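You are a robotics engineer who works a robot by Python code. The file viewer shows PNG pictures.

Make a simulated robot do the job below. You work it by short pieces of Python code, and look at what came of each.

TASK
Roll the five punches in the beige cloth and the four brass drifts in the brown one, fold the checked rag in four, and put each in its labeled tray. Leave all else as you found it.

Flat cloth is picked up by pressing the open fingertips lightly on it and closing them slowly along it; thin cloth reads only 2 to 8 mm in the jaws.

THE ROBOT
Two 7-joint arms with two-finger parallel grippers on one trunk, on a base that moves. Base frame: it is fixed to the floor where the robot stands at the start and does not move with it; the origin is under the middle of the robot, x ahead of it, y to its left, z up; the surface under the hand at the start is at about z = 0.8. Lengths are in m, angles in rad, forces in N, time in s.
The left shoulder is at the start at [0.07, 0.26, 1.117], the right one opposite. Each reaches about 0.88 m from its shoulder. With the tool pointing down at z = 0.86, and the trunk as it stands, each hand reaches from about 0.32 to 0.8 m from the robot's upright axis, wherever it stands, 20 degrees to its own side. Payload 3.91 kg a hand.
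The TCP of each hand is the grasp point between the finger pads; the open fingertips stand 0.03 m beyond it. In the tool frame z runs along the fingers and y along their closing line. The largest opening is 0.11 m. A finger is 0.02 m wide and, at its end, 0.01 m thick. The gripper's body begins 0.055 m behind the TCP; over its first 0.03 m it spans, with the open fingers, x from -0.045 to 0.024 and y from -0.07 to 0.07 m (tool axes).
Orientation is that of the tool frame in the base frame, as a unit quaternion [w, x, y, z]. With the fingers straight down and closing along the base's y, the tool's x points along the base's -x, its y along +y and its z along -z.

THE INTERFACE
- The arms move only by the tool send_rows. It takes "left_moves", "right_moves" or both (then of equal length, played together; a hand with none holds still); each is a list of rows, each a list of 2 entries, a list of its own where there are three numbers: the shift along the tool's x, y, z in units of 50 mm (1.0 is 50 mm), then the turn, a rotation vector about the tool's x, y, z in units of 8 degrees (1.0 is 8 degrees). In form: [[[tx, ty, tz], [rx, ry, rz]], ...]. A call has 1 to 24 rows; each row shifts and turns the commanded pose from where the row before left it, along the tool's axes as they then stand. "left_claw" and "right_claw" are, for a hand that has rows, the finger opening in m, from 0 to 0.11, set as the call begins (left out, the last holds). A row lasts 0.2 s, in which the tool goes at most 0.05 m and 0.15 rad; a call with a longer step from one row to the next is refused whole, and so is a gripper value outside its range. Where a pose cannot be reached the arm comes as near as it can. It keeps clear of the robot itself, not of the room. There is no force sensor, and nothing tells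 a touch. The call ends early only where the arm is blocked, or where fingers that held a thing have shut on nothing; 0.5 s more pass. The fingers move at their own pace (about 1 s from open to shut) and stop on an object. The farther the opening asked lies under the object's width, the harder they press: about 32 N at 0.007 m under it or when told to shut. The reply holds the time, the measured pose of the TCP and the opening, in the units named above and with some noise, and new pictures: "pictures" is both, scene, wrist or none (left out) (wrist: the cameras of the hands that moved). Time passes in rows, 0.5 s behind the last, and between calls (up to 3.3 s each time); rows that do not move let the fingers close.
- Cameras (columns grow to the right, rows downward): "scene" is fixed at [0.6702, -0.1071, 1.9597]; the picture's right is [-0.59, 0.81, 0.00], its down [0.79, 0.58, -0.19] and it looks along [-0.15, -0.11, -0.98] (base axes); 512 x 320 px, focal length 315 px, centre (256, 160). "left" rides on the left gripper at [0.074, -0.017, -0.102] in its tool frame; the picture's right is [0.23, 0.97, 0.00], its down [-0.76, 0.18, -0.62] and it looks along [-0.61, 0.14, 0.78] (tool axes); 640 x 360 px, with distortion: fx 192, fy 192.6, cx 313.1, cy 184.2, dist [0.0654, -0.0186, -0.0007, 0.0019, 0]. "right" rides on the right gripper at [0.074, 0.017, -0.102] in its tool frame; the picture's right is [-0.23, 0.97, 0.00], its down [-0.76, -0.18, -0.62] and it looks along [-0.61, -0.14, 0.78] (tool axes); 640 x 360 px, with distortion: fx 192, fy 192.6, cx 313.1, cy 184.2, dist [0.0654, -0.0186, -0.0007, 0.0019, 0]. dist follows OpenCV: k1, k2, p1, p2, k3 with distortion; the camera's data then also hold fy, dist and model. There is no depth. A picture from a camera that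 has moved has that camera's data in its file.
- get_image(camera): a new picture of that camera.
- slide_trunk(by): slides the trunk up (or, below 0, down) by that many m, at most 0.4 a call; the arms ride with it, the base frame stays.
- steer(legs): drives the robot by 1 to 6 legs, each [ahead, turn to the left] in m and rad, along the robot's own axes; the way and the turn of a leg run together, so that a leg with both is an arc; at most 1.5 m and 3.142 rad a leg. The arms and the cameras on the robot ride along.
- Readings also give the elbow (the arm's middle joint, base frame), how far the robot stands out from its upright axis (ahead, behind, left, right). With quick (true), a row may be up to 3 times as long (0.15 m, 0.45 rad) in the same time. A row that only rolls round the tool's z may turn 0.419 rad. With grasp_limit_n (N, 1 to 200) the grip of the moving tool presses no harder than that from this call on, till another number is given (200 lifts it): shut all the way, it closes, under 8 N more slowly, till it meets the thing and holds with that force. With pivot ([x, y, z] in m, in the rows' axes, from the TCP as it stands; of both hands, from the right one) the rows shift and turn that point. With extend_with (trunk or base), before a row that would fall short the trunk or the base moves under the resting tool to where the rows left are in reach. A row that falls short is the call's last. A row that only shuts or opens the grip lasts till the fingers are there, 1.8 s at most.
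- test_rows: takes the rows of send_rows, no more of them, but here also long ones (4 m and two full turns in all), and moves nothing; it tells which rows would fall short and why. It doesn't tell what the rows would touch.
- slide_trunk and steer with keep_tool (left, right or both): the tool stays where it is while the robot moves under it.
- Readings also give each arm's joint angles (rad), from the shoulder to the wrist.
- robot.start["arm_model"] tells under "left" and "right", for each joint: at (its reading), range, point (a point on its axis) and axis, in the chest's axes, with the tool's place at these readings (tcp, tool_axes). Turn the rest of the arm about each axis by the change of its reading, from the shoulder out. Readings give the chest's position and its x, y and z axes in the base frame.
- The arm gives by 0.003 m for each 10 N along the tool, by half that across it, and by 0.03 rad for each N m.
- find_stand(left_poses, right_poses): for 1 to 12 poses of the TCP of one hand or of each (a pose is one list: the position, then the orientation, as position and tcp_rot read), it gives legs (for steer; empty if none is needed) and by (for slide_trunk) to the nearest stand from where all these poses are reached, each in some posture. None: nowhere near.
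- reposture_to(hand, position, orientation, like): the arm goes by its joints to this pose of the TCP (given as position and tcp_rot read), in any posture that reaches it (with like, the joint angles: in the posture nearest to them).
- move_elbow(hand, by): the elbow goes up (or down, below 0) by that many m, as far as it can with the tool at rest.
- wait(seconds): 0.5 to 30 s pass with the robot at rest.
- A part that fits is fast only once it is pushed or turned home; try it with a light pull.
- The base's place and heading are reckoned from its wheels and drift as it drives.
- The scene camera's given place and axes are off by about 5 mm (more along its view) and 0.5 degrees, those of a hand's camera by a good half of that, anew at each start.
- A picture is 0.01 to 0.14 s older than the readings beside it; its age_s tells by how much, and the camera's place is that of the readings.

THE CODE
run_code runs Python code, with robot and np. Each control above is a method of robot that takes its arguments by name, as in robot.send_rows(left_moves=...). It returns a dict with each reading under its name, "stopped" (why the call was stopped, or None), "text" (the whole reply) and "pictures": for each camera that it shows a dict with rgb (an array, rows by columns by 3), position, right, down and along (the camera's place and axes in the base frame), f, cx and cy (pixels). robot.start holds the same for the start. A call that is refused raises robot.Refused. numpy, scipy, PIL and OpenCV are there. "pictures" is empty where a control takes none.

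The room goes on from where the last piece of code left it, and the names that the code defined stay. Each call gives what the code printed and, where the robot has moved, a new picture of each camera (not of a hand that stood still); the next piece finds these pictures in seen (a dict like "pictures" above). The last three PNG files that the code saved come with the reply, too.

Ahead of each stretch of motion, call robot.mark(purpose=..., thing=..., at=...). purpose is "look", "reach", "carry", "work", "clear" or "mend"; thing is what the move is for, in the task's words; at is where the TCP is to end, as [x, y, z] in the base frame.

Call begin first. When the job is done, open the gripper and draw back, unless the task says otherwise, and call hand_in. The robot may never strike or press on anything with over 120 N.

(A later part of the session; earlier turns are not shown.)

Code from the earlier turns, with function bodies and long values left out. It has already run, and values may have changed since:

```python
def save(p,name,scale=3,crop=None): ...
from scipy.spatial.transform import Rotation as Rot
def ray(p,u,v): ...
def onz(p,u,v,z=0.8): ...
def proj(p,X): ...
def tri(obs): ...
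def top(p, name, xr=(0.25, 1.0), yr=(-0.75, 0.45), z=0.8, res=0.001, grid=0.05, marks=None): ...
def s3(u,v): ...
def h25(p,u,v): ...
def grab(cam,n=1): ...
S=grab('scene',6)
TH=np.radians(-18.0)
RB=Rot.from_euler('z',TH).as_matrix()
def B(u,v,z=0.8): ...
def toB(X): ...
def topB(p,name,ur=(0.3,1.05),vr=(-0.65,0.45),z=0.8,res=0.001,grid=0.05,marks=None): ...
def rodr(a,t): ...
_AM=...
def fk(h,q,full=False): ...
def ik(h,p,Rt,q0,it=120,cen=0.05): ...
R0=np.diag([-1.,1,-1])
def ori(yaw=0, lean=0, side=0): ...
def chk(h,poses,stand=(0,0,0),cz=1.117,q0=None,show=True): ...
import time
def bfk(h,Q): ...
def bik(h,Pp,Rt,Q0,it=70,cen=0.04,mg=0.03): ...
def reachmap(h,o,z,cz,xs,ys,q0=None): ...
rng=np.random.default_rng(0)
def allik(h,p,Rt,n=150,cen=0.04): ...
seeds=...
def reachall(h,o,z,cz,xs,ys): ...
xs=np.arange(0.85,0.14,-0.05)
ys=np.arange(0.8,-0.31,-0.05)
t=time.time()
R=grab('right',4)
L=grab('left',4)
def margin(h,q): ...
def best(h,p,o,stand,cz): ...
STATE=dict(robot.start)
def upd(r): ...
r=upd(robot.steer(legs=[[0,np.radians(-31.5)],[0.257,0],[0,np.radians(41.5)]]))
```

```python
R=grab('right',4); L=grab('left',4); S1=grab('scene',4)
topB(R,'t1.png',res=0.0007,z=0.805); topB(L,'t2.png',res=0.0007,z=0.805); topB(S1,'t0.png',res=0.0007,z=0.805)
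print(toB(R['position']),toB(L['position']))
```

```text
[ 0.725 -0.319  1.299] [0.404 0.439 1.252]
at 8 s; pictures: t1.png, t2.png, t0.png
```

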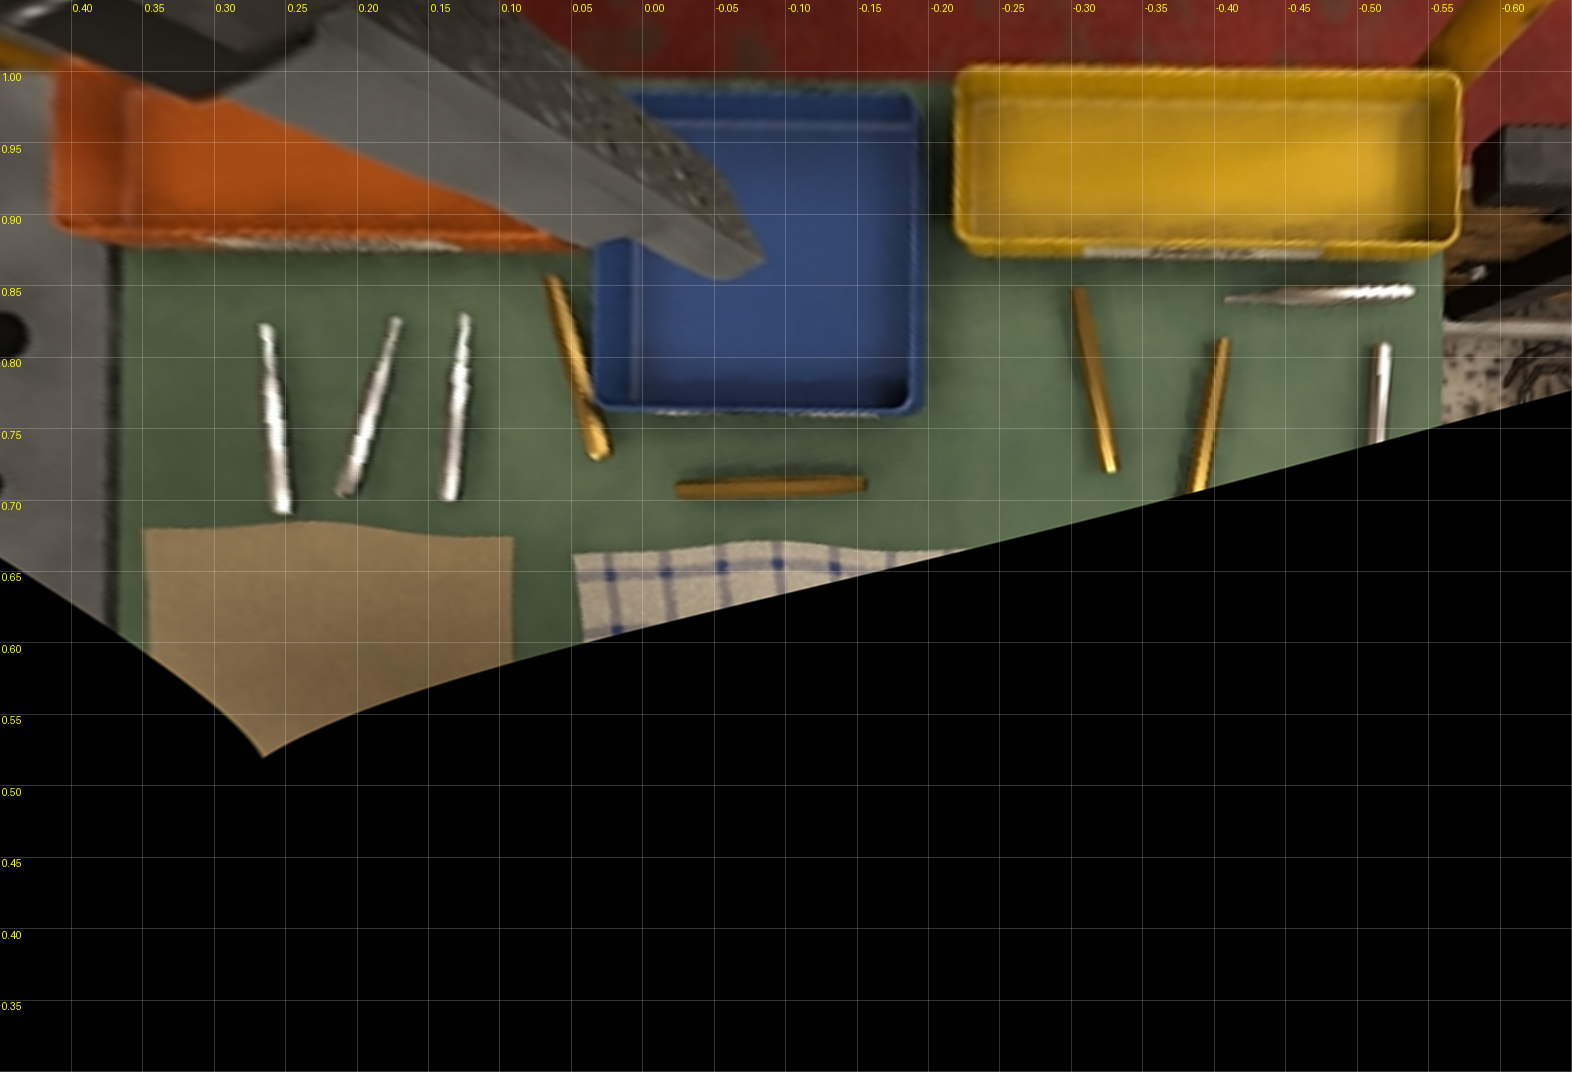

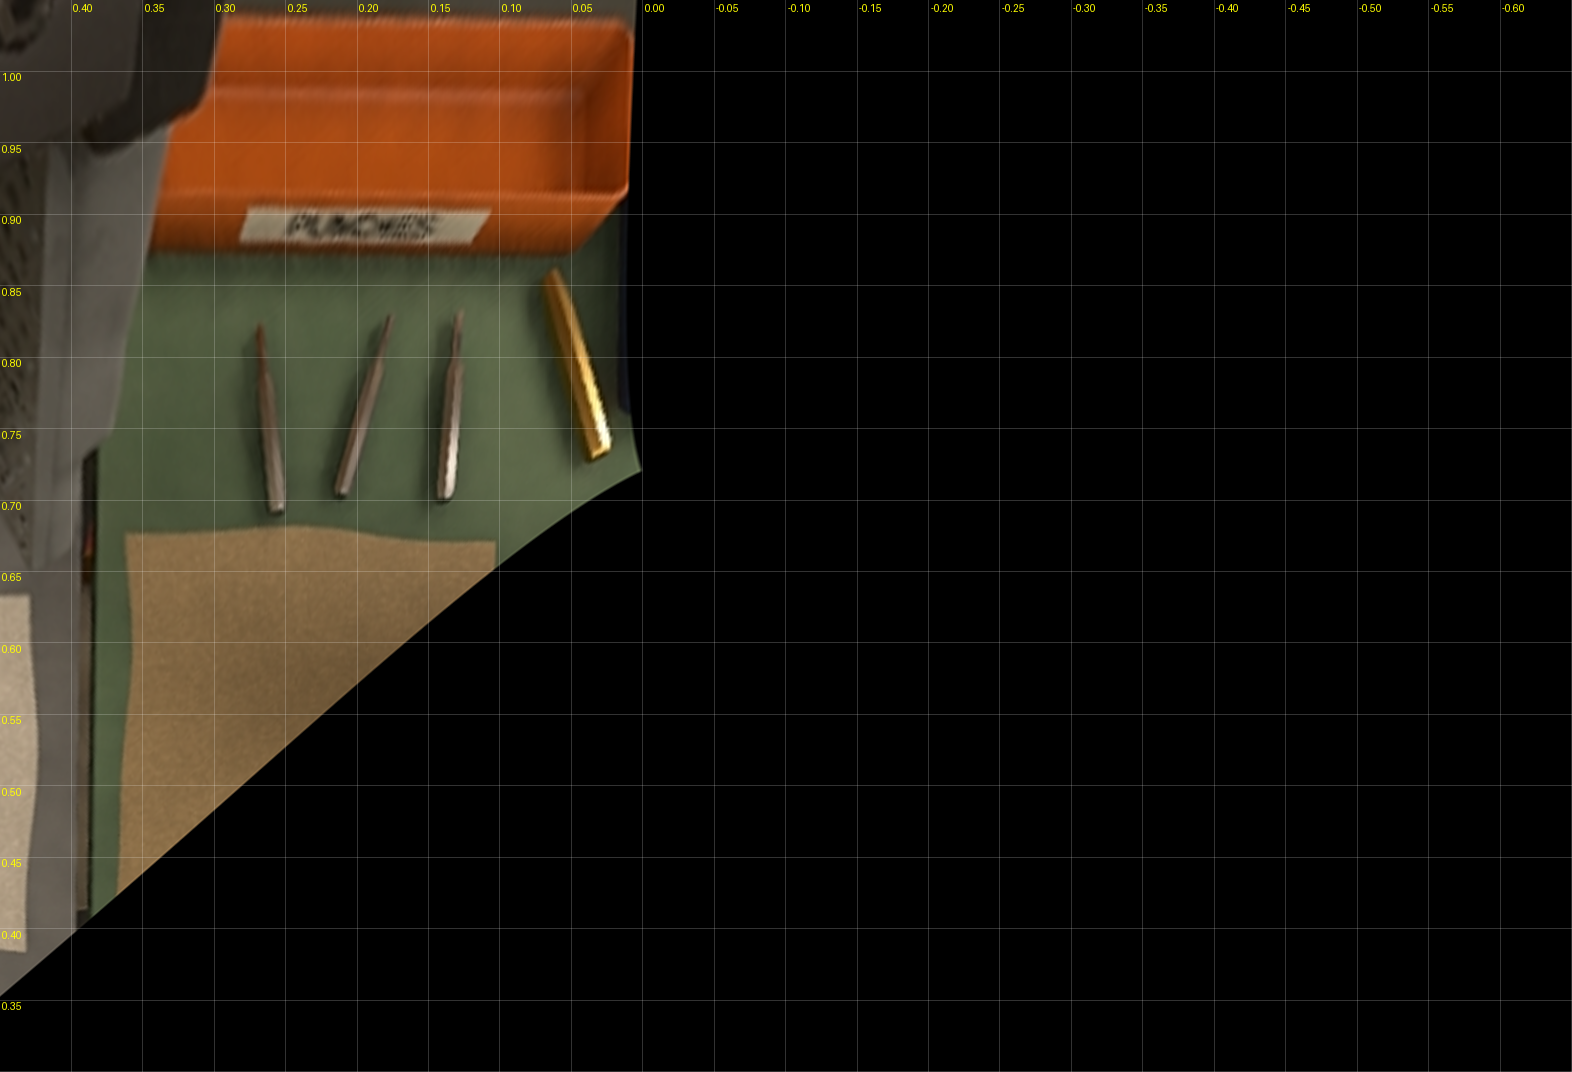

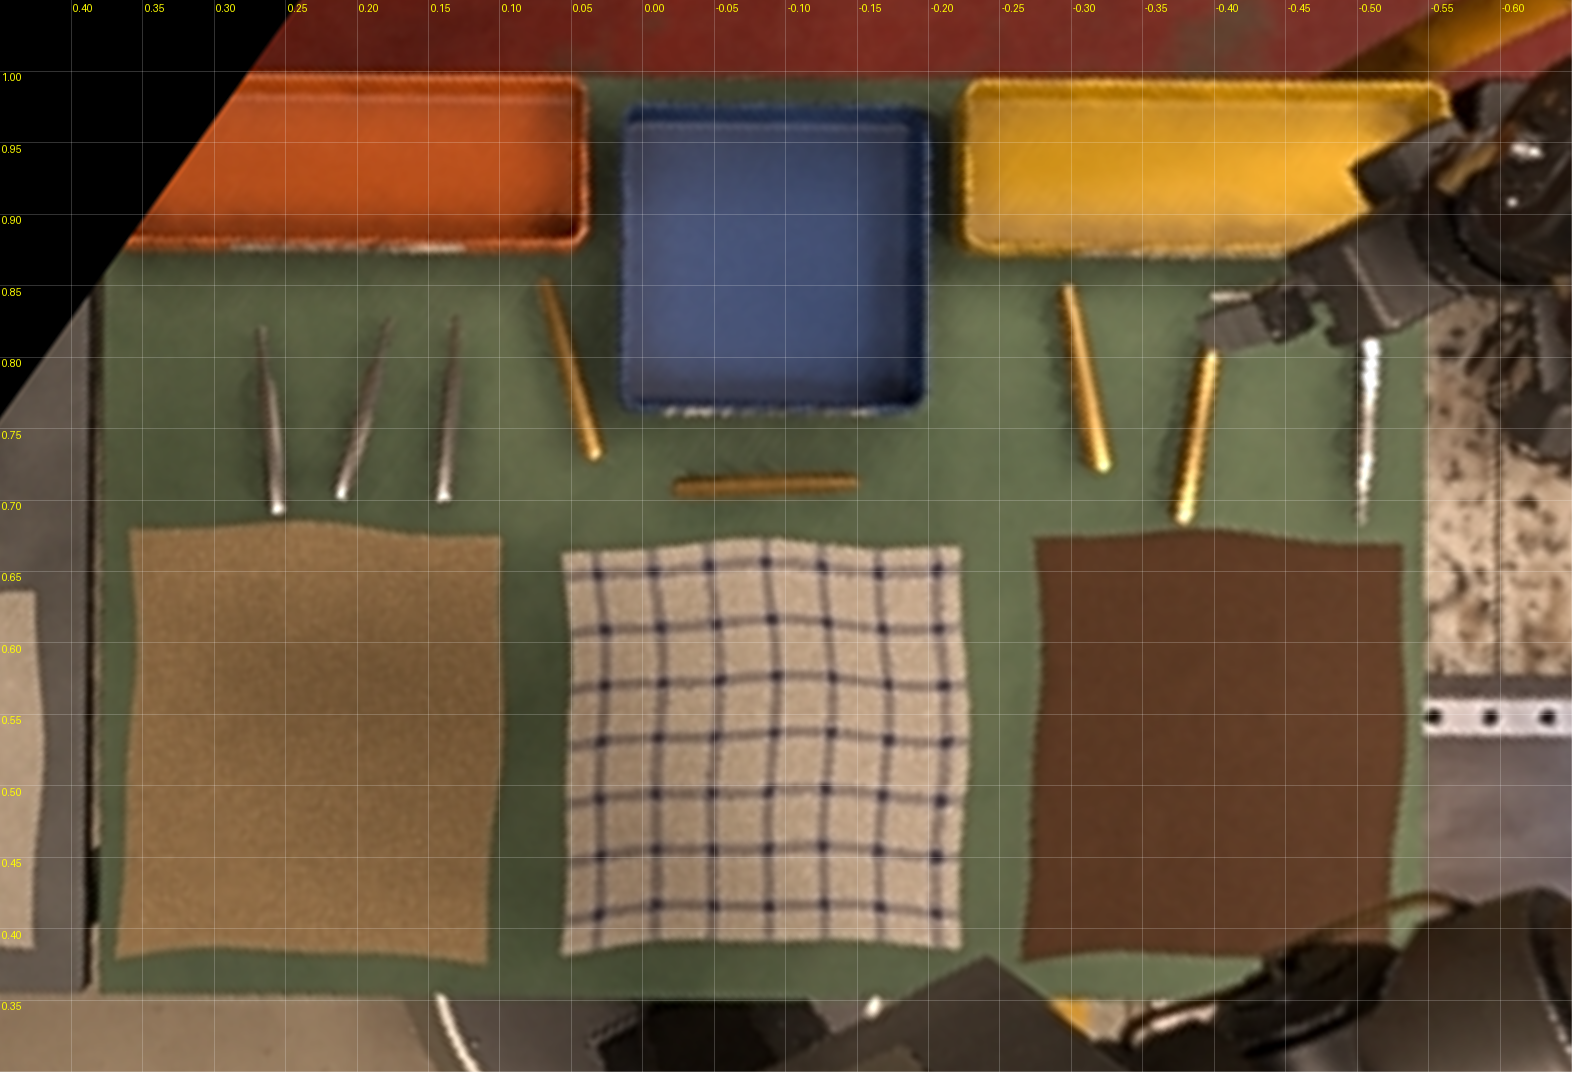

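```python
from scipy.ndimage import gaussian_filter1d
def q2R(q): return Rot.from_quat([q[1],q[2],q[3],q[0]]).as_matrix()
def R2q(Rm):
    x,y,z,w=Rot.from_matrix(Rm).as_quat(); return [float(w),float(x),float(y),float(z)]
def meas(h): return toB(STATE[h+'_position']),RB.T@q2R(STATE[h+'_tcp_rot'])
CMD={}
def angs(Rm):
    # inverse of ori
    a=Rot.from_matrix(Rm@R0.T).as_euler('zyx',degrees=True); return a
def show(h):
    p,Rm=meas(h); s=f"{h}: p={p.round(4)} yaw/lean/side={angs(Rm).round(1)} w={STATE[h+'_gripper_width']} q={STATE[h+'_joint angles']} elbow={toB(STATE[h+'_elbow']).round(2)}"
    if h in CMD: s+=f" dev={((p-CMD[h][0])*1000).round(1)}mm {np.degrees(np.linalg.norm(Rot.from_matrix(Rm@CMD[h][1].T).as_rotvec())):.1f}deg"
    print(s,'t',STATE['t'],'cz',STATE['chest position'][2])
def stand():
    c=toB(STATE['chest position']); ax=np.array(STATE['chest axes'][0]); return (c[0],c[1],np.degrees(np.arctan2(ax[1],ax[0])-TH)),c[2]
def mark(purpose,thing,p): robot.mark(purpose=purpose,thing=thing,at=[float(x) for x in B(*p)])
def repost(h,p,o,like=None):
    kw={} if like is None else dict(like=[float(x) for x in like])
    r=upd(robot.reposture_to(hand=h,position=[float(x) for x in B(*p)],orientation=R2q(RB@ori(*o)),**kw))
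    CMD[h]=(np.array(p,float),ori(*o)); show(h); return r
def plan(h,wps,v=0.22,w=0.66,smooth=0.13,start=None):
    # wps: (p,o[,speed]) ; returns dense samples (dt=0.01)
    p,Rm=CMD[h] if start is None else start; Ps=[p]; Qs=[Rot.from_matrix(Rm).as_quat()]
    for wp in wps:
        p2=np.array(wp[0],float); R2=Rm if wp[1] is None else (wp[1] if isinstance(wp[1],np.ndarray) and wp[1].ndim==2 else ori(*wp[1]))
        vv=wp[2] if len(wp)>2 else v
        rv=Rot.from_matrix(Rm.T@R2).as_rotvec(); T=max(np.linalg.norm(p2-p)/vv,np.linalg.norm(rv)/w,0.01); n=int(np.ceil(T/0.01))
        s=np.arange(1,n+1)[:,None]/n
        Ps+=list(p+(p2-p)*s); Qs+=list((Rot.from_matrix(Rm)*Rot.from_rotvec(rv*s)).as_quat()); p,Rm=p2,R2
    Ps=np.array(Ps); Qs=np.array(Qs)
    for i in range(1,len(Qs)):
        if Qs[i]@Qs[i-1]<0: Qs[i]*=-1
    X=np.c_[Ps,Qs]
    if smooth:
        k=int(smooth*100*1.2); X=np.r_[np.tile(X[0],(k,1)),X,np.tile(X[-1],(k,1))]; X0,X1=X[0].copy(),X[-1].copy()
        X=gaussian_filter1d(X,smooth*100,axis=0,mode='nearest'); X[0]=X0; X[-1]=X1
    return X
def sample(X,n):
    idx=np.round(np.linspace(0,len(X)-1,n+1)).astype(int); return [(X[i,:3],Rot.from_quat(X[i,3:]).as_matrix()) for i in idx]
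def torows(poses):
    return [[[float(x) for x in Ra.T@(pb-pa)/0.05],[float(x) for x in Rot.from_matrix(Ra.T@Rb).as_rotvec()/np.radians(8)]] for (pa,Ra),(pb,Rb) in zip(poses[:-1],poses[1:])]
def go(left=None,right=None,lc=None,rc=None,test=False,pics=None,hold=0,pre=0,limit=None,quiet=False,**kw):
    Xs={h:plan(h,w_,**kw) for h,w_ in (('left',left),('right',right)) if w_ is not None}
    n=max(int(np.ceil((len(X)-1)/20)) for X in Xs.values()); n=max(n,1)
    PS={h:[sample(X,n)[0]]*pre+sample(X,n)+[sample(X,n)[-1]]*hold for h,X in Xs.items()}; n+=hold+pre
    if test:
        st=int(np.ceil(n/24)); a={}
        for h,ps in PS.items():
            pp=ps[::st]+([ps[-1]] if n%st else []); a[h+'_moves']=torows(pp)[:24]
        print('test',n,'rows:',robot.test_rows(**a)['text']); return
    nch=int(np.ceil(n/24)); cuts=np.round(np.linspace(0,n,nch+1)).astype(int)
    for c in range(nch):
        a={h+'_moves':torows(ps[cuts[c]:cuts[c+1]+1]) for h,ps in PS.items()}
        if c==0:
            if lc is not None: a['left_claw']=float(lc)
            if rc is not None: a['right_claw']=float(rc)
            if limit is not None: a['grasp_limit_n']=limit
        if pics and c==nch-1: a['pictures']=pics
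        r=upd(robot.send_rows(**a))
        if r.get('stopped') or 'short' in r['text']:
            print(r['text'])
            for h in PS: CMD[h]=meas(h)
            raise RuntimeError('stopped')
        for h,ps in PS.items(): CMD[h]=ps[cuts[c+1]]
    if not quiet:
        for h in PS: show(h)
    return r
def claw(lc=None,rc=None,limit=None,n=1,quiet=False):
    a={}; z=[[[0,0,0],[0,0,0]]]*n
    if lc is not None: a.update(left_moves=z,left_claw=float(lc))
    if rc is not None: a.update(right_moves=z,right_claw=float(rc))
    if limit is not None: a['grasp_limit_n']=limit
    r=upd(robot.send_rows(**a))
    if not quiet:
        if lc is not None: show('left')
        if rc is not None: show('right')
    return r
st,cz=stand(); print(st,cz)
for nm,h,p,o in [('P1','left',(0.74,0.26,0.91),(5,0,0)),('P3','left',(0.75,0.136,0.832),(-4,0,0)),('P3','left',(0.75,0.136,0.9),(-4,0,0)),('P4','right',(0.76,-0.512,0.92),(0,0,0))]: print(nm,best(h,p,o,st,cz))
mark('reach','punch',(0.74,0.26,0.91))
r=repost('left',(0.74,0.26,0.91),(5,0,0),like=[1.5,-0.05,-1.9,1.1,-1.25,0.1,1.9]); print(r['text'])
```

```text
(np.float64(0.25176486928382785), np.float64(-0.06550649276596254), np.float64(27.671429963956232)) 1.267
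P1 m=0.21 q=[ 1.54  0.03 -1.89  1.14 -1.26  0.1   2.31] elb=[0.45 0.24 1.24]
P3 m=0.15 q=[ 1.3  -0.26 -1.77  0.8  -1.3  -0.1   2.09] elb=[0.41 0.14 1.16]
P3 m=0.18 q=[ 1.49 -0.22 -1.88  1.04 -1.28  0.08  2.3 ] elb=[0.43 0.15 1.23]
P4 m=0.49 q=[ 0.62  1.79 -1.2   1.92 -0.98 -0.02  2.22] elb=[ 0.05 -0.64  1.32]
Traceback (most recent call last):
  File "code11", line 82, in <module>
    r=repost('left',(0.74,0.26,0.91),(5,0,0),like=[1.5,-0.05,-1.9,1.1,-1.25,0.1,1.9]); print(r['text'])
  File "code11", line 20, in repost
    r=upd(robot.reposture_to(hand=h,position=[float(x) for x in B(*p)],orientation=R2q(RB@ori(*o)),**kw))
          ~~~~~~~~~~~~~~~~~~^^^^^^^^^^^^^^^^^^^^^^^^^^^^^^^^^^^^^^^^^^^^^^^^^^^^^^^^^^^^^^^^^^^^^^^^^^^^
Refused: it found no way there; nothing moved
at 8 s; pictures: scene
```

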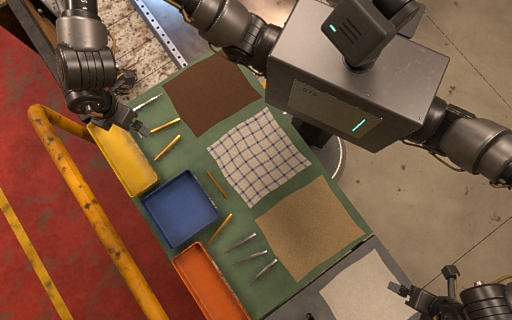

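```python
def tochest(p,Rm):
    A=np.array(STATE['chest axes']).T; return A.T@(B(*p)-np.array(STATE['chest position'])),A.T@RB@Rm
def jdev(h,q0,q1):
    s=np.linspace(0,1,40)[:,None]; pp,RR,pts,_=bfk(h,q0+(q1-q0)*s); a,b=pp[0],pp[-1]
    t=np.clip((pp-a)@(b-a)/((b-a)@(b-a)+1e-9),0,1); d=np.linalg.norm(pp-(a+t[:,None]*(b-a)),axis=1)
    return d.max(),min(a[2],b[2])-pp[:,2].min()
q0=np.array(STATE['left_joint angles']); p0,_=meas('left'); print(p0)
for f in (1,0.8,0.6,0.4,0.2,0.0):
    p=p0+f*(np.array([0.74,0.26,0.91])-p0); o=(27.7+f*(5-27.7),0,0)
    pc,Rc=tochest(p,ori(*o)); sol=allik('left',pc,Rc,n=100,cen=0.0)
    res=sorted([(jdev('left',q0,q),q) for q,e in sol if q[1]<1.5],key=lambda x:x[0][0])
    print(f,p,[(np.round(a,2),q.round(2)) for a,q in res[:3]])
```

```text
[0.461 0.488 1.149]
1 [0.74 0.26 0.91] [(array([0.22, 0.06]), array([ 1.73, -0.07, -2.36,  1.27, -0.83,  0.37,  2.59])), (array([0.26, 0.08]), array([ 1.46,  0.04, -1.72,  1.09, -1.38, -0.02,  2.23]))]
0.8 [0.684 0.306 0.958] [(array([0.19, 0.05]), array([ 1.86,  0.15, -2.29,  1.58, -0.89,  0.28,  2.68])), (array([0.22, 0.06]), array([ 1.55,  0.27, -1.7 ,  1.46, -1.44, -0.  ,  2.45]))]
0.6 [0.629 0.351 1.006] [(array([0.16, 0.05]), array([ 2.1 ,  0.23, -2.54,  1.82, -0.66,  0.32,  2.82])), (array([0.18, 0.06]), array([ 1.79,  0.44, -1.92,  1.76, -1.28,  0.15,  2.64]))]
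0.4 [0.573 0.397 1.054] [(array([0.15, 0.06]), array([ 2.24,  0.42, -2.54,  1.97, -0.76,  0.33,  2.8 ])), (array([0.17, 0.06]), array([ 1.84,  0.65, -1.8 ,  1.92, -1.43,  0.18,  2.67]))]
0.2 [0.517 0.443 1.102] [(array([0.15, 0.09]), array([ 2.39,  0.62, -2.53,  2.05, -0.92,  0.39,  2.73])), (array([0.17, 0.08]), array([ 2.05,  0.81, -1.92,  2.02, -1.44,  0.29,  2.66]))]
0.0 [0.461 0.488 1.149] [(array([0.17, 0.1 ]), array([ 2.38,  0.91, -2.22,  2.04, -1.39,  0.43,  2.58])), (array([0.68, 0.09]), array([ 2.29, -0.29,  2.05,  2.07,  1.03,  0.49,  2.97])), (array([0.72, 0.13]), array([ 2.56, -0.07,  2.53,  2.09,  0.43,  0.54,  2.88]))]
at 8 s; pictures: none, as the robot has not moved
```

```python
def try_repost(h,cands):
    for p,o,like in cands:
        try:
            return repost(h,p,o,like)
        except robot.Refused as e: print('refused',np.round(p,3),e)
c=[]
for f,like in [(1,[1.73,-0.07,-2.36,1.27,-0.83,0.37,2.59]),(0.8,[1.86,0.15,-2.29,1.58,-0.89,0.28,2.68]),(0.6,[2.0,0.3,-2.35,1.8,-0.85,0.3,2.75]),(0.4,[2.15,0.48,-2.35,1.96,-0.95,0.3,2.77])]:
    c.append((p0+f*(np.array([0.74,0.26,0.91])-p0),(27.7+f*(5-27.7),0,0),like))
r=try_repost('left',c)
```

```text
refused [0.74 0.26 0.91] it found no way there; nothing moved
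refused [0.684 0.306 0.958] it found no way there; nothing moved
refused [0.629 0.351 1.006] it found no way there; nothing moved
refused [0.573 0.397 1.054] it found no way there; nothing moved
at 8 s; pictures: scene
```

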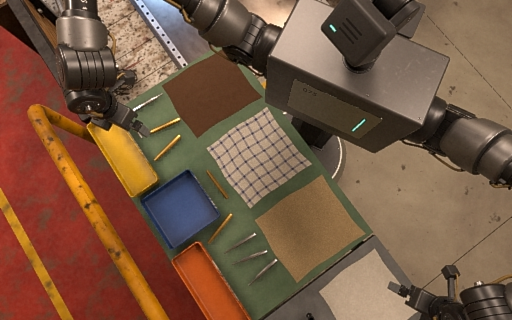

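```python
def search_rep(h,targets,goal,maxd=0.19,maxs=0.04):
    q0=np.array(STATE[h+'_joint angles']); out=[]
    for p,o in targets:
        pc,Rc=tochest(p,ori(*o)); n=24
        Q0=np.array([1.7,0.3,-2.0,1.5,-1,0.1,2.3])+rng.normal(0,1,(n,7))*[0.4,0.2,0.5,0.2,0.4,0.3,0.5]
        Q,ep,er,pts=bik(h,np.tile(pc,(n,1)),np.tile(Rc,(n,1,1)),Q0,it=50,cen=0.0,mg=0.1)
        res=[(jdev(h,q0,q),q) for q,a,b in zip(Q,ep,er) if a<0.002 and b<0.01 and q[1]<1.5]
        if res:
            (d,s),q=min(res,key=lambda x:max(x[0][0]/maxd,x[0][1]/maxs)); out.append((max(d/maxd,s/maxs),d,s,p,o,q))
    return out
T=[((u,v,z),(10,l,0)) for u in (0.62,0.68,0.74) for v in (0.26,0.32,0.38) for z in (0.88,0.92) for l in (0,-20)]
out=search_rep('left',T,None)
for x in sorted(out,key=lambda x:x[0])[:20]: print(np.round(x[:3],3),x[3],x[4],x[5].round(2))
```

```text
[0.949 0.18  0.021] (0.62, 0.32, 0.92) (10, -20, 0) [ 1.86  0.35 -2.47  2.03 -0.56 -0.36  2.75]
[0.959 0.182 0.026] (0.62, 0.32, 0.92) (10, 0, 0) [ 1.85  0.23 -2.4   1.8  -0.77  0.11  2.76]
[0.961 0.183 0.015] (0.62, 0.26, 0.92) (10, 0, 0) [ 1.77  0.18 -2.22  1.84 -0.93  0.04  2.86]
[0.974 0.185 0.028] (0.62, 0.38, 0.92) (10, -20, 0) [ 1.85  0.5  -2.47  1.95 -0.54 -0.27  2.55]
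[0.975 0.185 0.016] (0.62, 0.26, 0.88) (10, 0, 0) [ 1.79  0.07 -2.45  1.79 -0.69  0.05  2.9 ]
[0.981 0.186 0.015] (0.62, 0.26, 0.92) (10, -20, 0) [ 1.75  0.29 -2.24  2.07 -0.81 -0.45  2.9 ]
[0.993 0.189 0.032] (0.68, 0.32, 0.92) (10, -20, 0) [ 1.85  0.25 -2.47  1.82 -0.53 -0.21  2.73]
[0.997 0.189 0.022] (0.68, 0.26, 0.92) (10, -20, 0) [ 1.8   0.18 -2.32  1.86 -0.68 -0.28  2.85]
[0.999 0.189 0.04 ] (0.62, 0.38, 0.92) (10, 0, 0) [ 1.86  0.32 -2.46  1.72 -0.75  0.17  2.6 ]
[1.007 0.191 0.025] (0.62, 0.32, 0.88) (10, 0, 0) [ 1.78  0.2  -2.47  1.74 -0.7   0.08  2.74]
[1.012 0.192 0.019] (0.62, 0.32, 0.88) (10, -20, 0) [ 1.75  0.35 -2.47  1.96 -0.53 -0.41  2.69]
[1.014 0.193 0.013] (0.62, 0.26, 0.88) (10, -20, 0) [ 1.73  0.21 -2.41  2.01 -0.62 -0.48  2.88]
[1.028 0.195 0.024] (0.62, 0.38, 0.88) (10, -20, 0) [ 1.75  0.49 -2.46  1.88 -0.5  -0.31  2.5 ]
[1.035 0.197 0.04 ] (0.68, 0.38, 0.92) (10, -20, 0) [ 1.81  0.4  -2.4   1.74 -0.57 -0.14  2.54]
[1.049 0.199 0.022] (0.68, 0.26, 0.88) (10, -20, 0) [ 1.75  0.11 -2.44  1.8  -0.55 -0.31  2.85]
[1.055 0.2   0.033] (0.68, 0.26, 0.92) (10, 0, 0) [ 1.73  0.11 -2.17  1.57 -0.98  0.16  2.72]
[1.056 0.201 0.03 ] (0.68, 0.26, 0.88) (10, 0, 0) [ 1.76 -0.02 -2.46  1.55 -0.68  0.21  2.83]
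[1.06  0.201 0.035] (0.62, 0.38, 0.88) (10, 0, 0) [ 1.75  0.33 -2.41  1.65 -0.78  0.11  2.55]
[1.067 0.203 0.029] (0.68, 0.32, 0.88) (10, -20, 0) [ 1.74  0.25 -2.44  1.75 -0.52 -0.25  2.67]
[1.078 0.205 0.042] (0.74, 0.26, 0.92) (10, -20, 0) [ 1.77  0.1  -2.31  1.62 -0.67 -0.13  2.77]
at 8 s; pictures: none, as the robot has not moved
```

```python
c=[((0.66,0.26,0.92),(10,0,0),[1.76,0.13,-2.22,1.66,-0.93,0.12,2.78]),
   ((0.62,0.26,0.92),(10,0,0),[1.77,0.18,-2.22,1.84,-0.93,0.04,2.86]),
   ((0.62,0.32,0.92),(10,0,0),[1.85,0.23,-2.4,1.8,-0.77,0.11,2.76]),
   ((0.62,0.32,0.92),(10,-20,0),[1.86,0.35,-2.47,2.03,-0.56,-0.36,2.75]),
   ((0.74,0.26,0.91),(5,0,0),None)]
r=try_repost('left',c)
if r: print(r['text'])
```

```text
refused [0.66 0.26 0.92] it found no way there; nothing moved
refused [0.62 0.26 0.92] it found no way there; nothing moved
refused [0.62 0.32 0.92] it found no way there; nothing moved
refused [0.62 0.32 0.92] it found no way there; nothing moved
left: p=[0.74 0.26 0.91] yaw/lean/side=[5.1 0.2 0.1] w=0.1098 q=[1.408, 0.042, -1.59, 1.045, -1.47, -0.127, 2.175] elbow=[0.53 0.36 1.2 ] dev=[ 0.3  0.1 -0.1]mm 0.3deg t 14.9 cz 1.2668
t: 14.9
left_position: [0.7844, 0.0186, 0.9099]
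left_tcp_rot: [-0.002, 0.112, 0.994, 0.001]
left_gripper_width: 0.1098
left_joint angles: [1.408, 0.042, -1.59, 1.045, -1.47, -0.127, 2.175]
left_elbow: [0.616, 0.176, 1.205]
right_position: [0.6665, -0.5317, 1.1969]
right_tcp_rot: [0.0, -0.085, 0.996, 0.0]
right_gripper_width: 0.1098
right_joint angles: [-0.176, 2.286, 0.25, 2.133, -1.159, 0.588, 2.417]
right_elbow: [0.452, -0.649, 1.512]
trunk travel left (down, up): [-0.777, 0.163]
robot x, y, heading: [0.2204, -0.1385, 0.172]
stands out: [0.65, 0.28, 0.32, 0.62]
chest position: [0.2194, -0.1405, 1.2668]
chest axes: [[0.9858, 0.168, -0.0002], [-0.168, 0.9858, 0.0005], [0.0003, -0.0005, 1.0]]
at 15 s; pictures: scene, left
```

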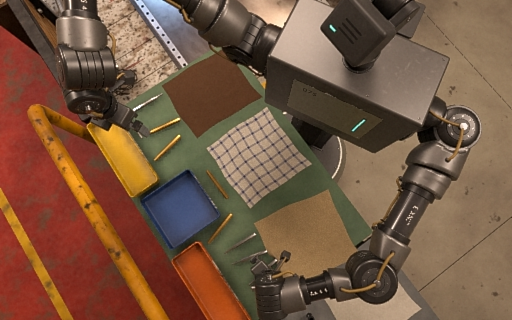

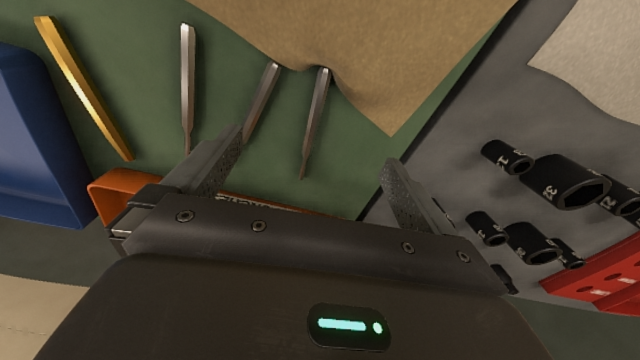

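```python
R=grab('right',4); L=grab('left',4); S1=grab('scene',4)
topB(S1,'t0.png',res=0.0007,z=0.805,vr=(-0.3,0.7)); topB(L,'t2.png',res=0.0003,z=0.805,ur=(0.6,0.95),vr=(0.0,0.45)); save(L,'l0.png',2.5)
print(toB(L['position']))
```

```text
[0.669 0.237 1.013]
at 15 s; pictures: t0.png, t2.png, l0.png
```

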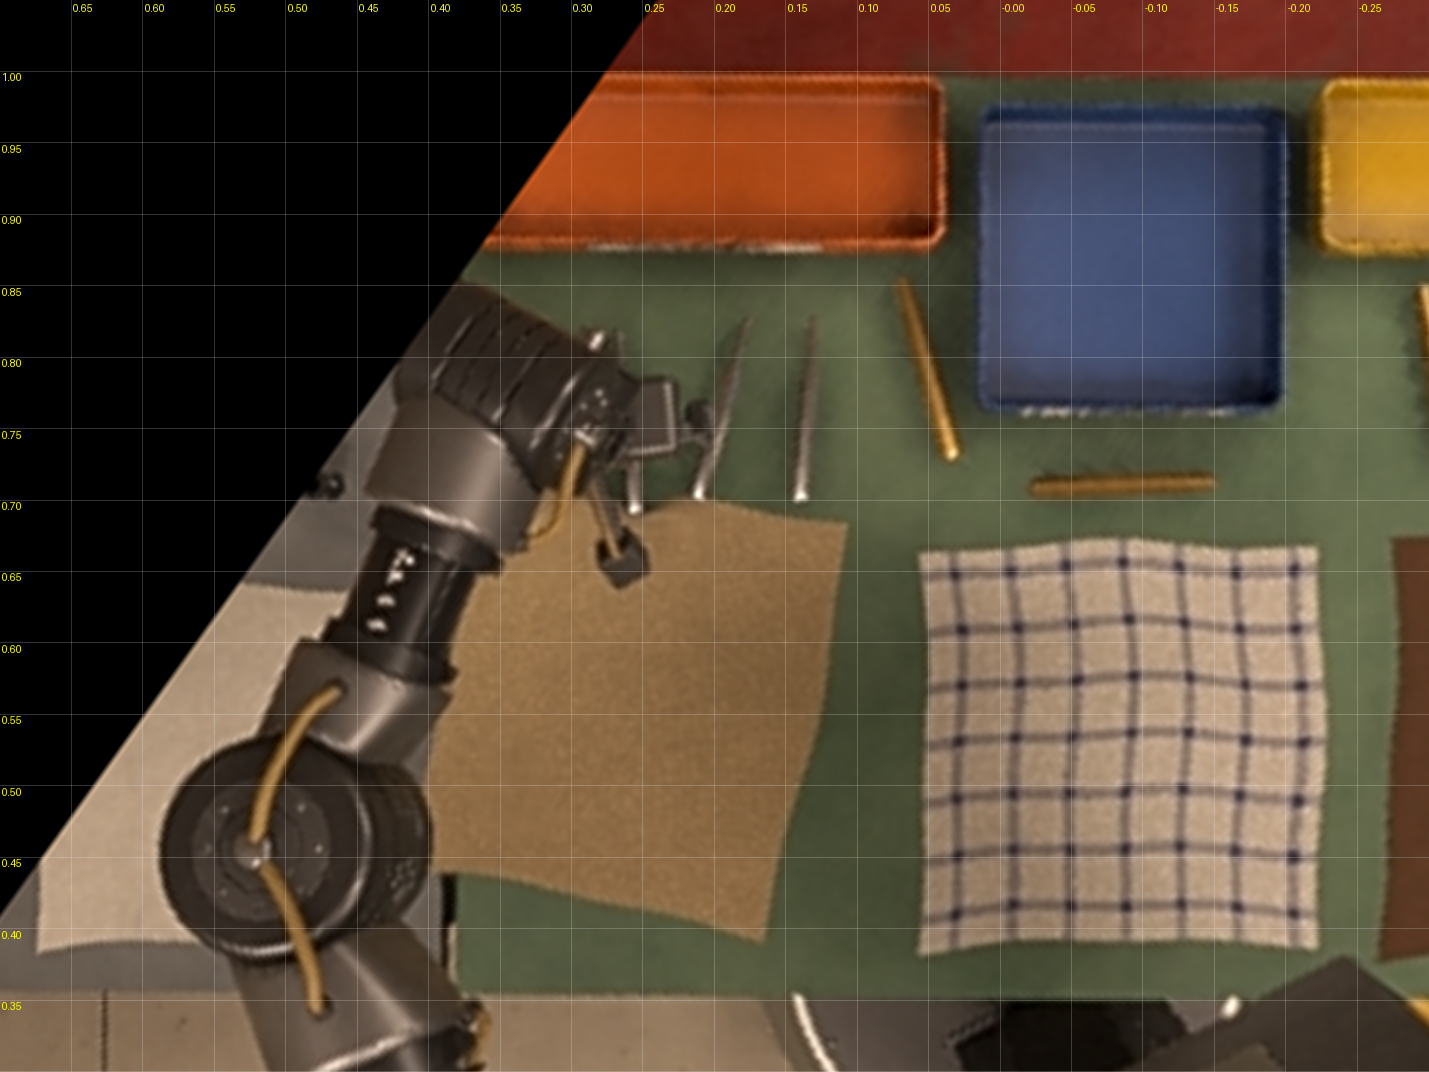

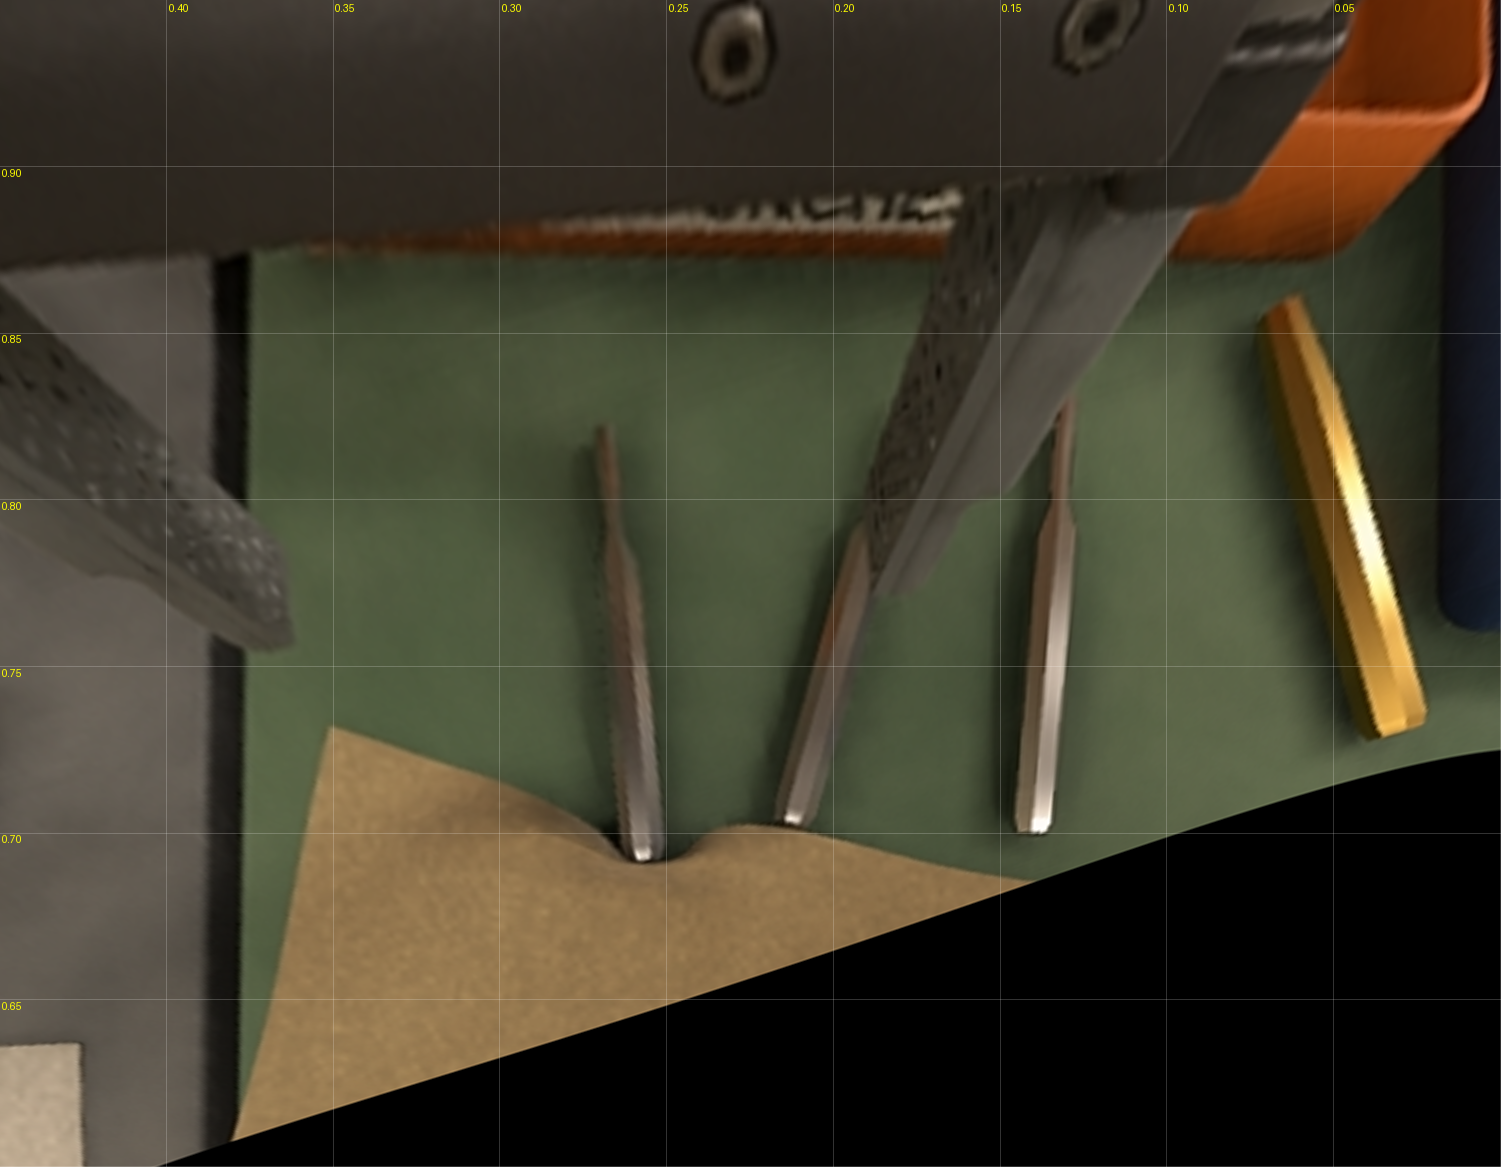

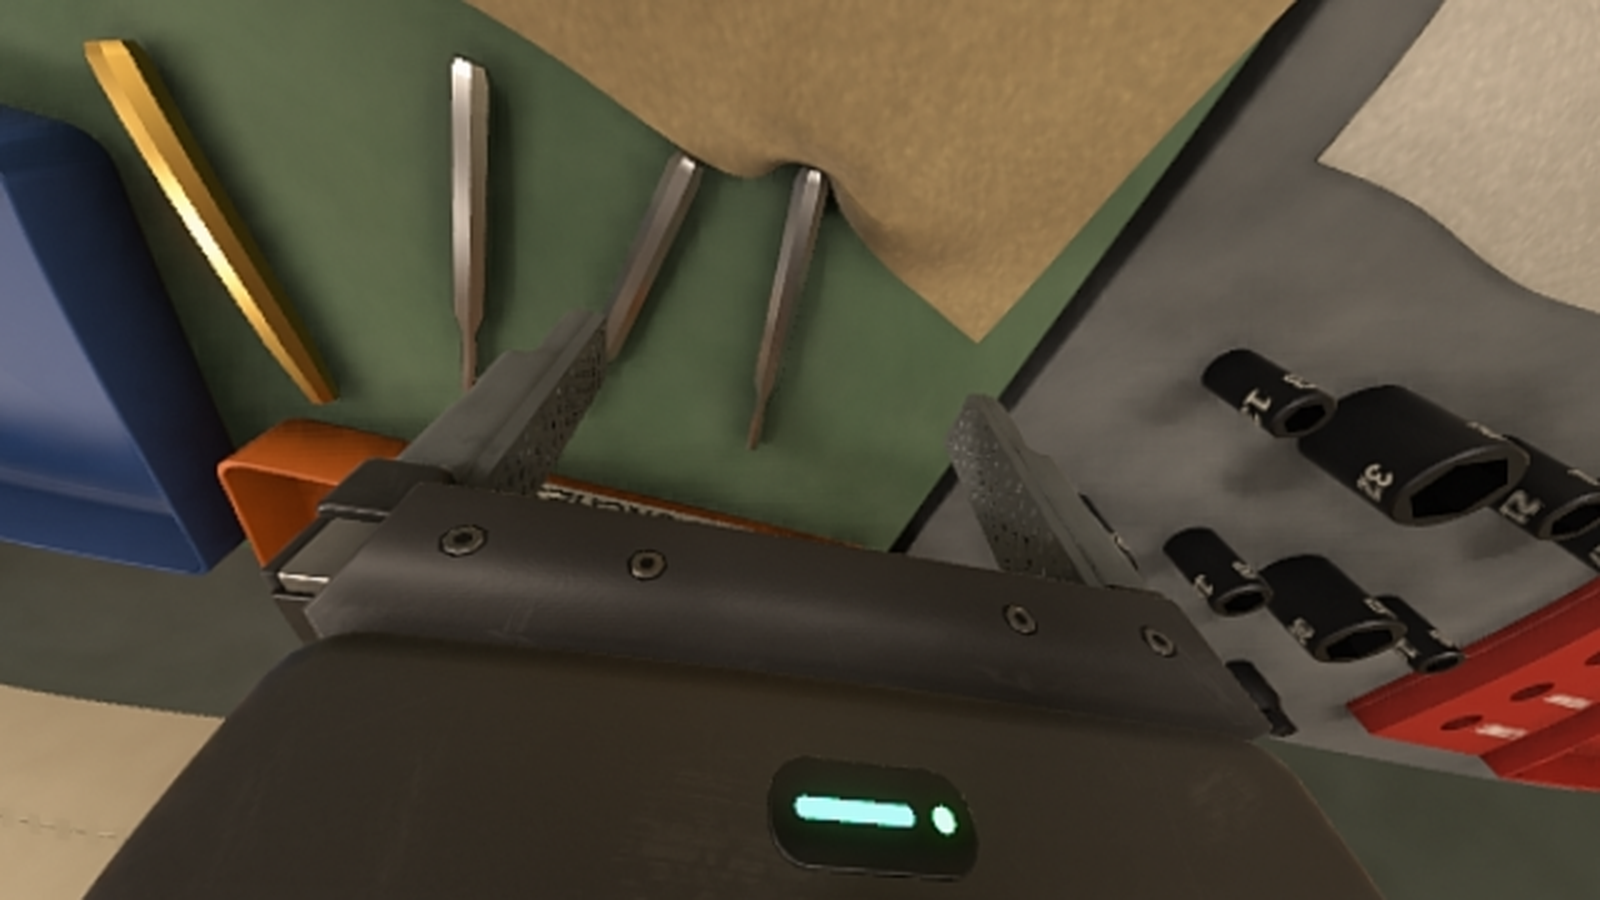

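```python
class Cloth:
    def __init__(s,E,yaw):
        s.E=np.array(E,float); s.yaw=yaw; t=np.radians(yaw); s.a=-np.array([np.cos(t),np.sin(t)]); s.b=np.array([-np.sin(t),np.cos(t)]); s.Rz=Rot.from_euler('z',t).as_matrix()
    def p(s,a,b,z): return np.r_[s.E+a*s.a+b*s.b,z]
    def o(s,yaw,lean=0,side=0): return s.Rz@ori(yaw,lean,side)
    def inv(s,X): d=np.asarray(X)[:2]-s.E; return np.array([d@s.a,d@s.b,X[2]])
CB=Cloth((0.709,0.231),-11.3)
g=np.array([0.745,0.262,0.832])
d=CB.p(0.080,0.012,0.835)
go(left=[(g+[0,0,0.03],(5,0,0)),(g,None,0.08),(g+[0,0,0.05],None),(d+[0,0,0.04],CB.o(-90)),(d,None)],test=True)
mark('reach','punch',g)
r=go(left=[(g+[0,0,0.03],(5,0,0),0.1),(g,None,0.06)],lc=0.04,pics='wrist')
L2=grab('left',3); save(L2,'l0.png',2.5)
```

```text
test 21 rows: every row is in reach
left: p=[0.745 0.262 0.832] yaw/lean/side=[ 5.1  0.1 -0. ] w=0.0395 q=[1.363, -0.031, -1.88, 0.897, -1.21, 0.023, 2.14] elbow=[0.54 0.33 1.18] dev=[ 0.2 -0.3 -0.3]mm 0.2deg t 16.6 cz 1.2679
at 17 s; pictures: scene, left, l0.png
```

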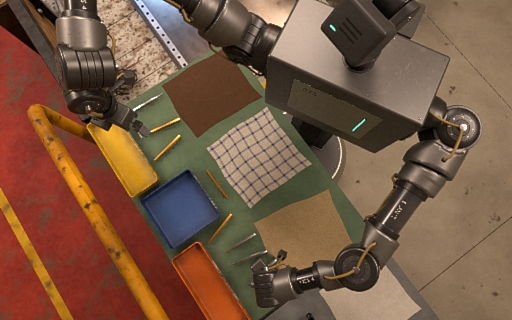

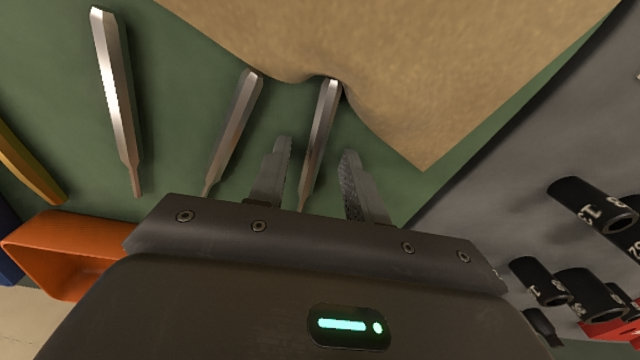

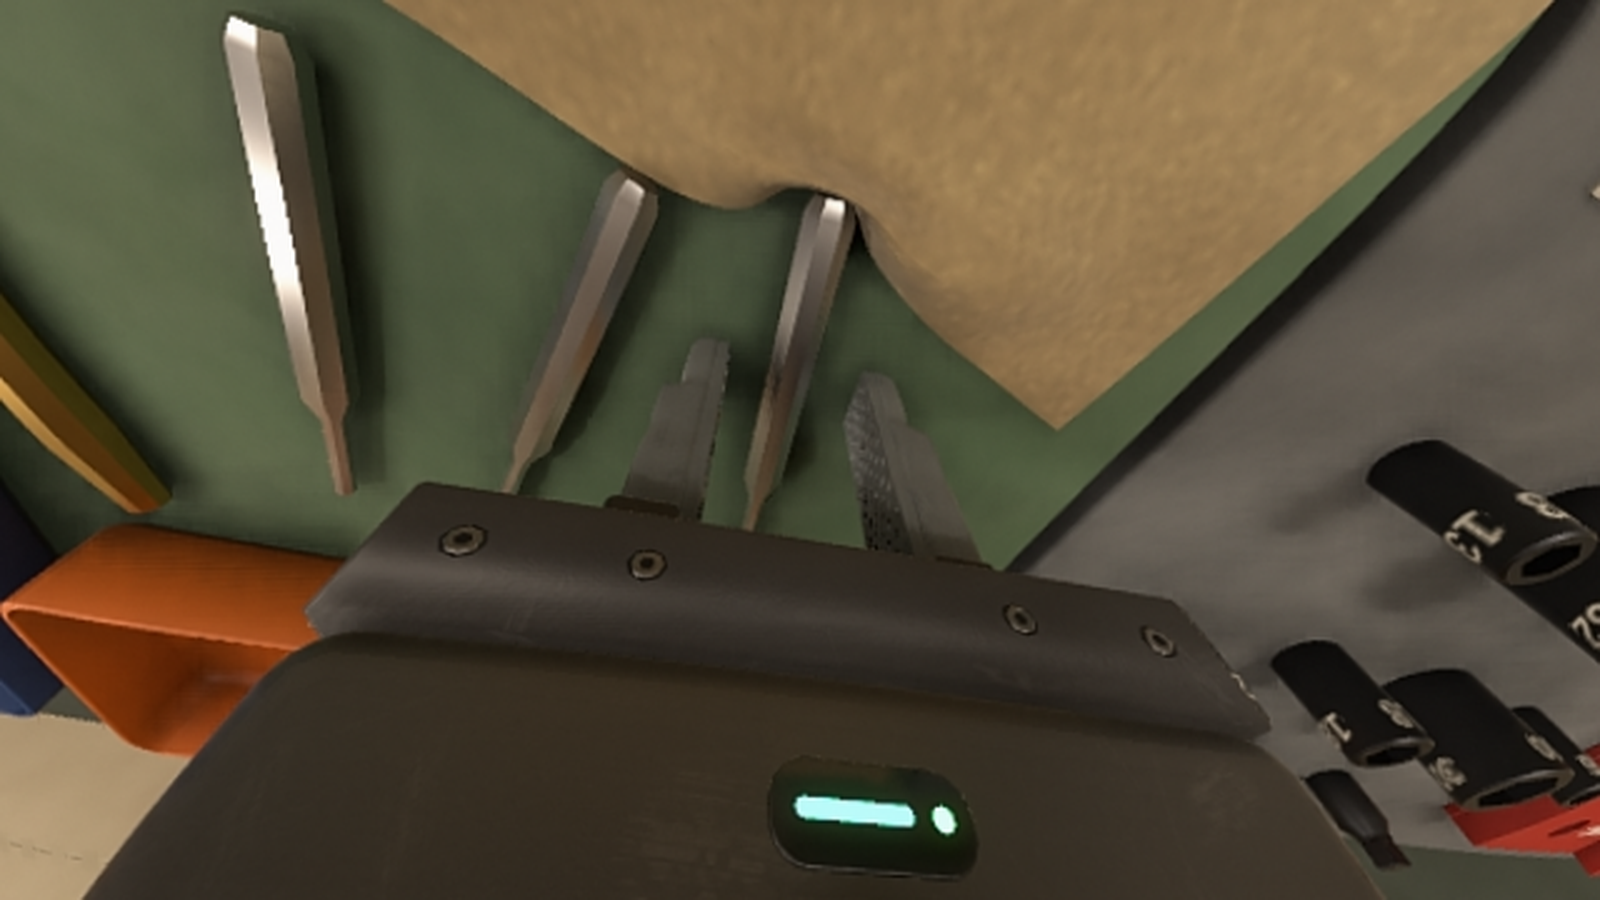

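```python
for a,b in [((978,343),(1057,430)),((462,60),(237,18)),((325,402),(152,510)),((224,463),(6,606))]:
    X,e=tri([h25(L,*a),h25(L2,*b)]); print(toB(X),np.round(e,4))
topB(L2,'t2.png',res=0.0002,z=0.805,ur=(0.66,0.86),vr=(0.1,0.37),grid=0.02)
claw(lc=0.0)
```

```text
[0.734 0.354 0.8  ] [0. 0.]
[0.7   0.141 0.812] [0. 0.]
[0.856 0.069 0.808] [0. 0.]
[0.876 0.047 0.839] [0. 0.]
left: p=[0.746 0.262 0.832] yaw/lean/side=[5.1 0.1 0.1] w=0.0118 q=[1.363, -0.033, -1.88, 0.894, -1.21, 0.023, 2.14] elbow=[0.54 0.33 1.18] dev=[ 0.5 -0.3 -0.3]mm 0.2deg t 17.4 cz 1.2678
at 17 s; pictures: scene, left, t2.png
```

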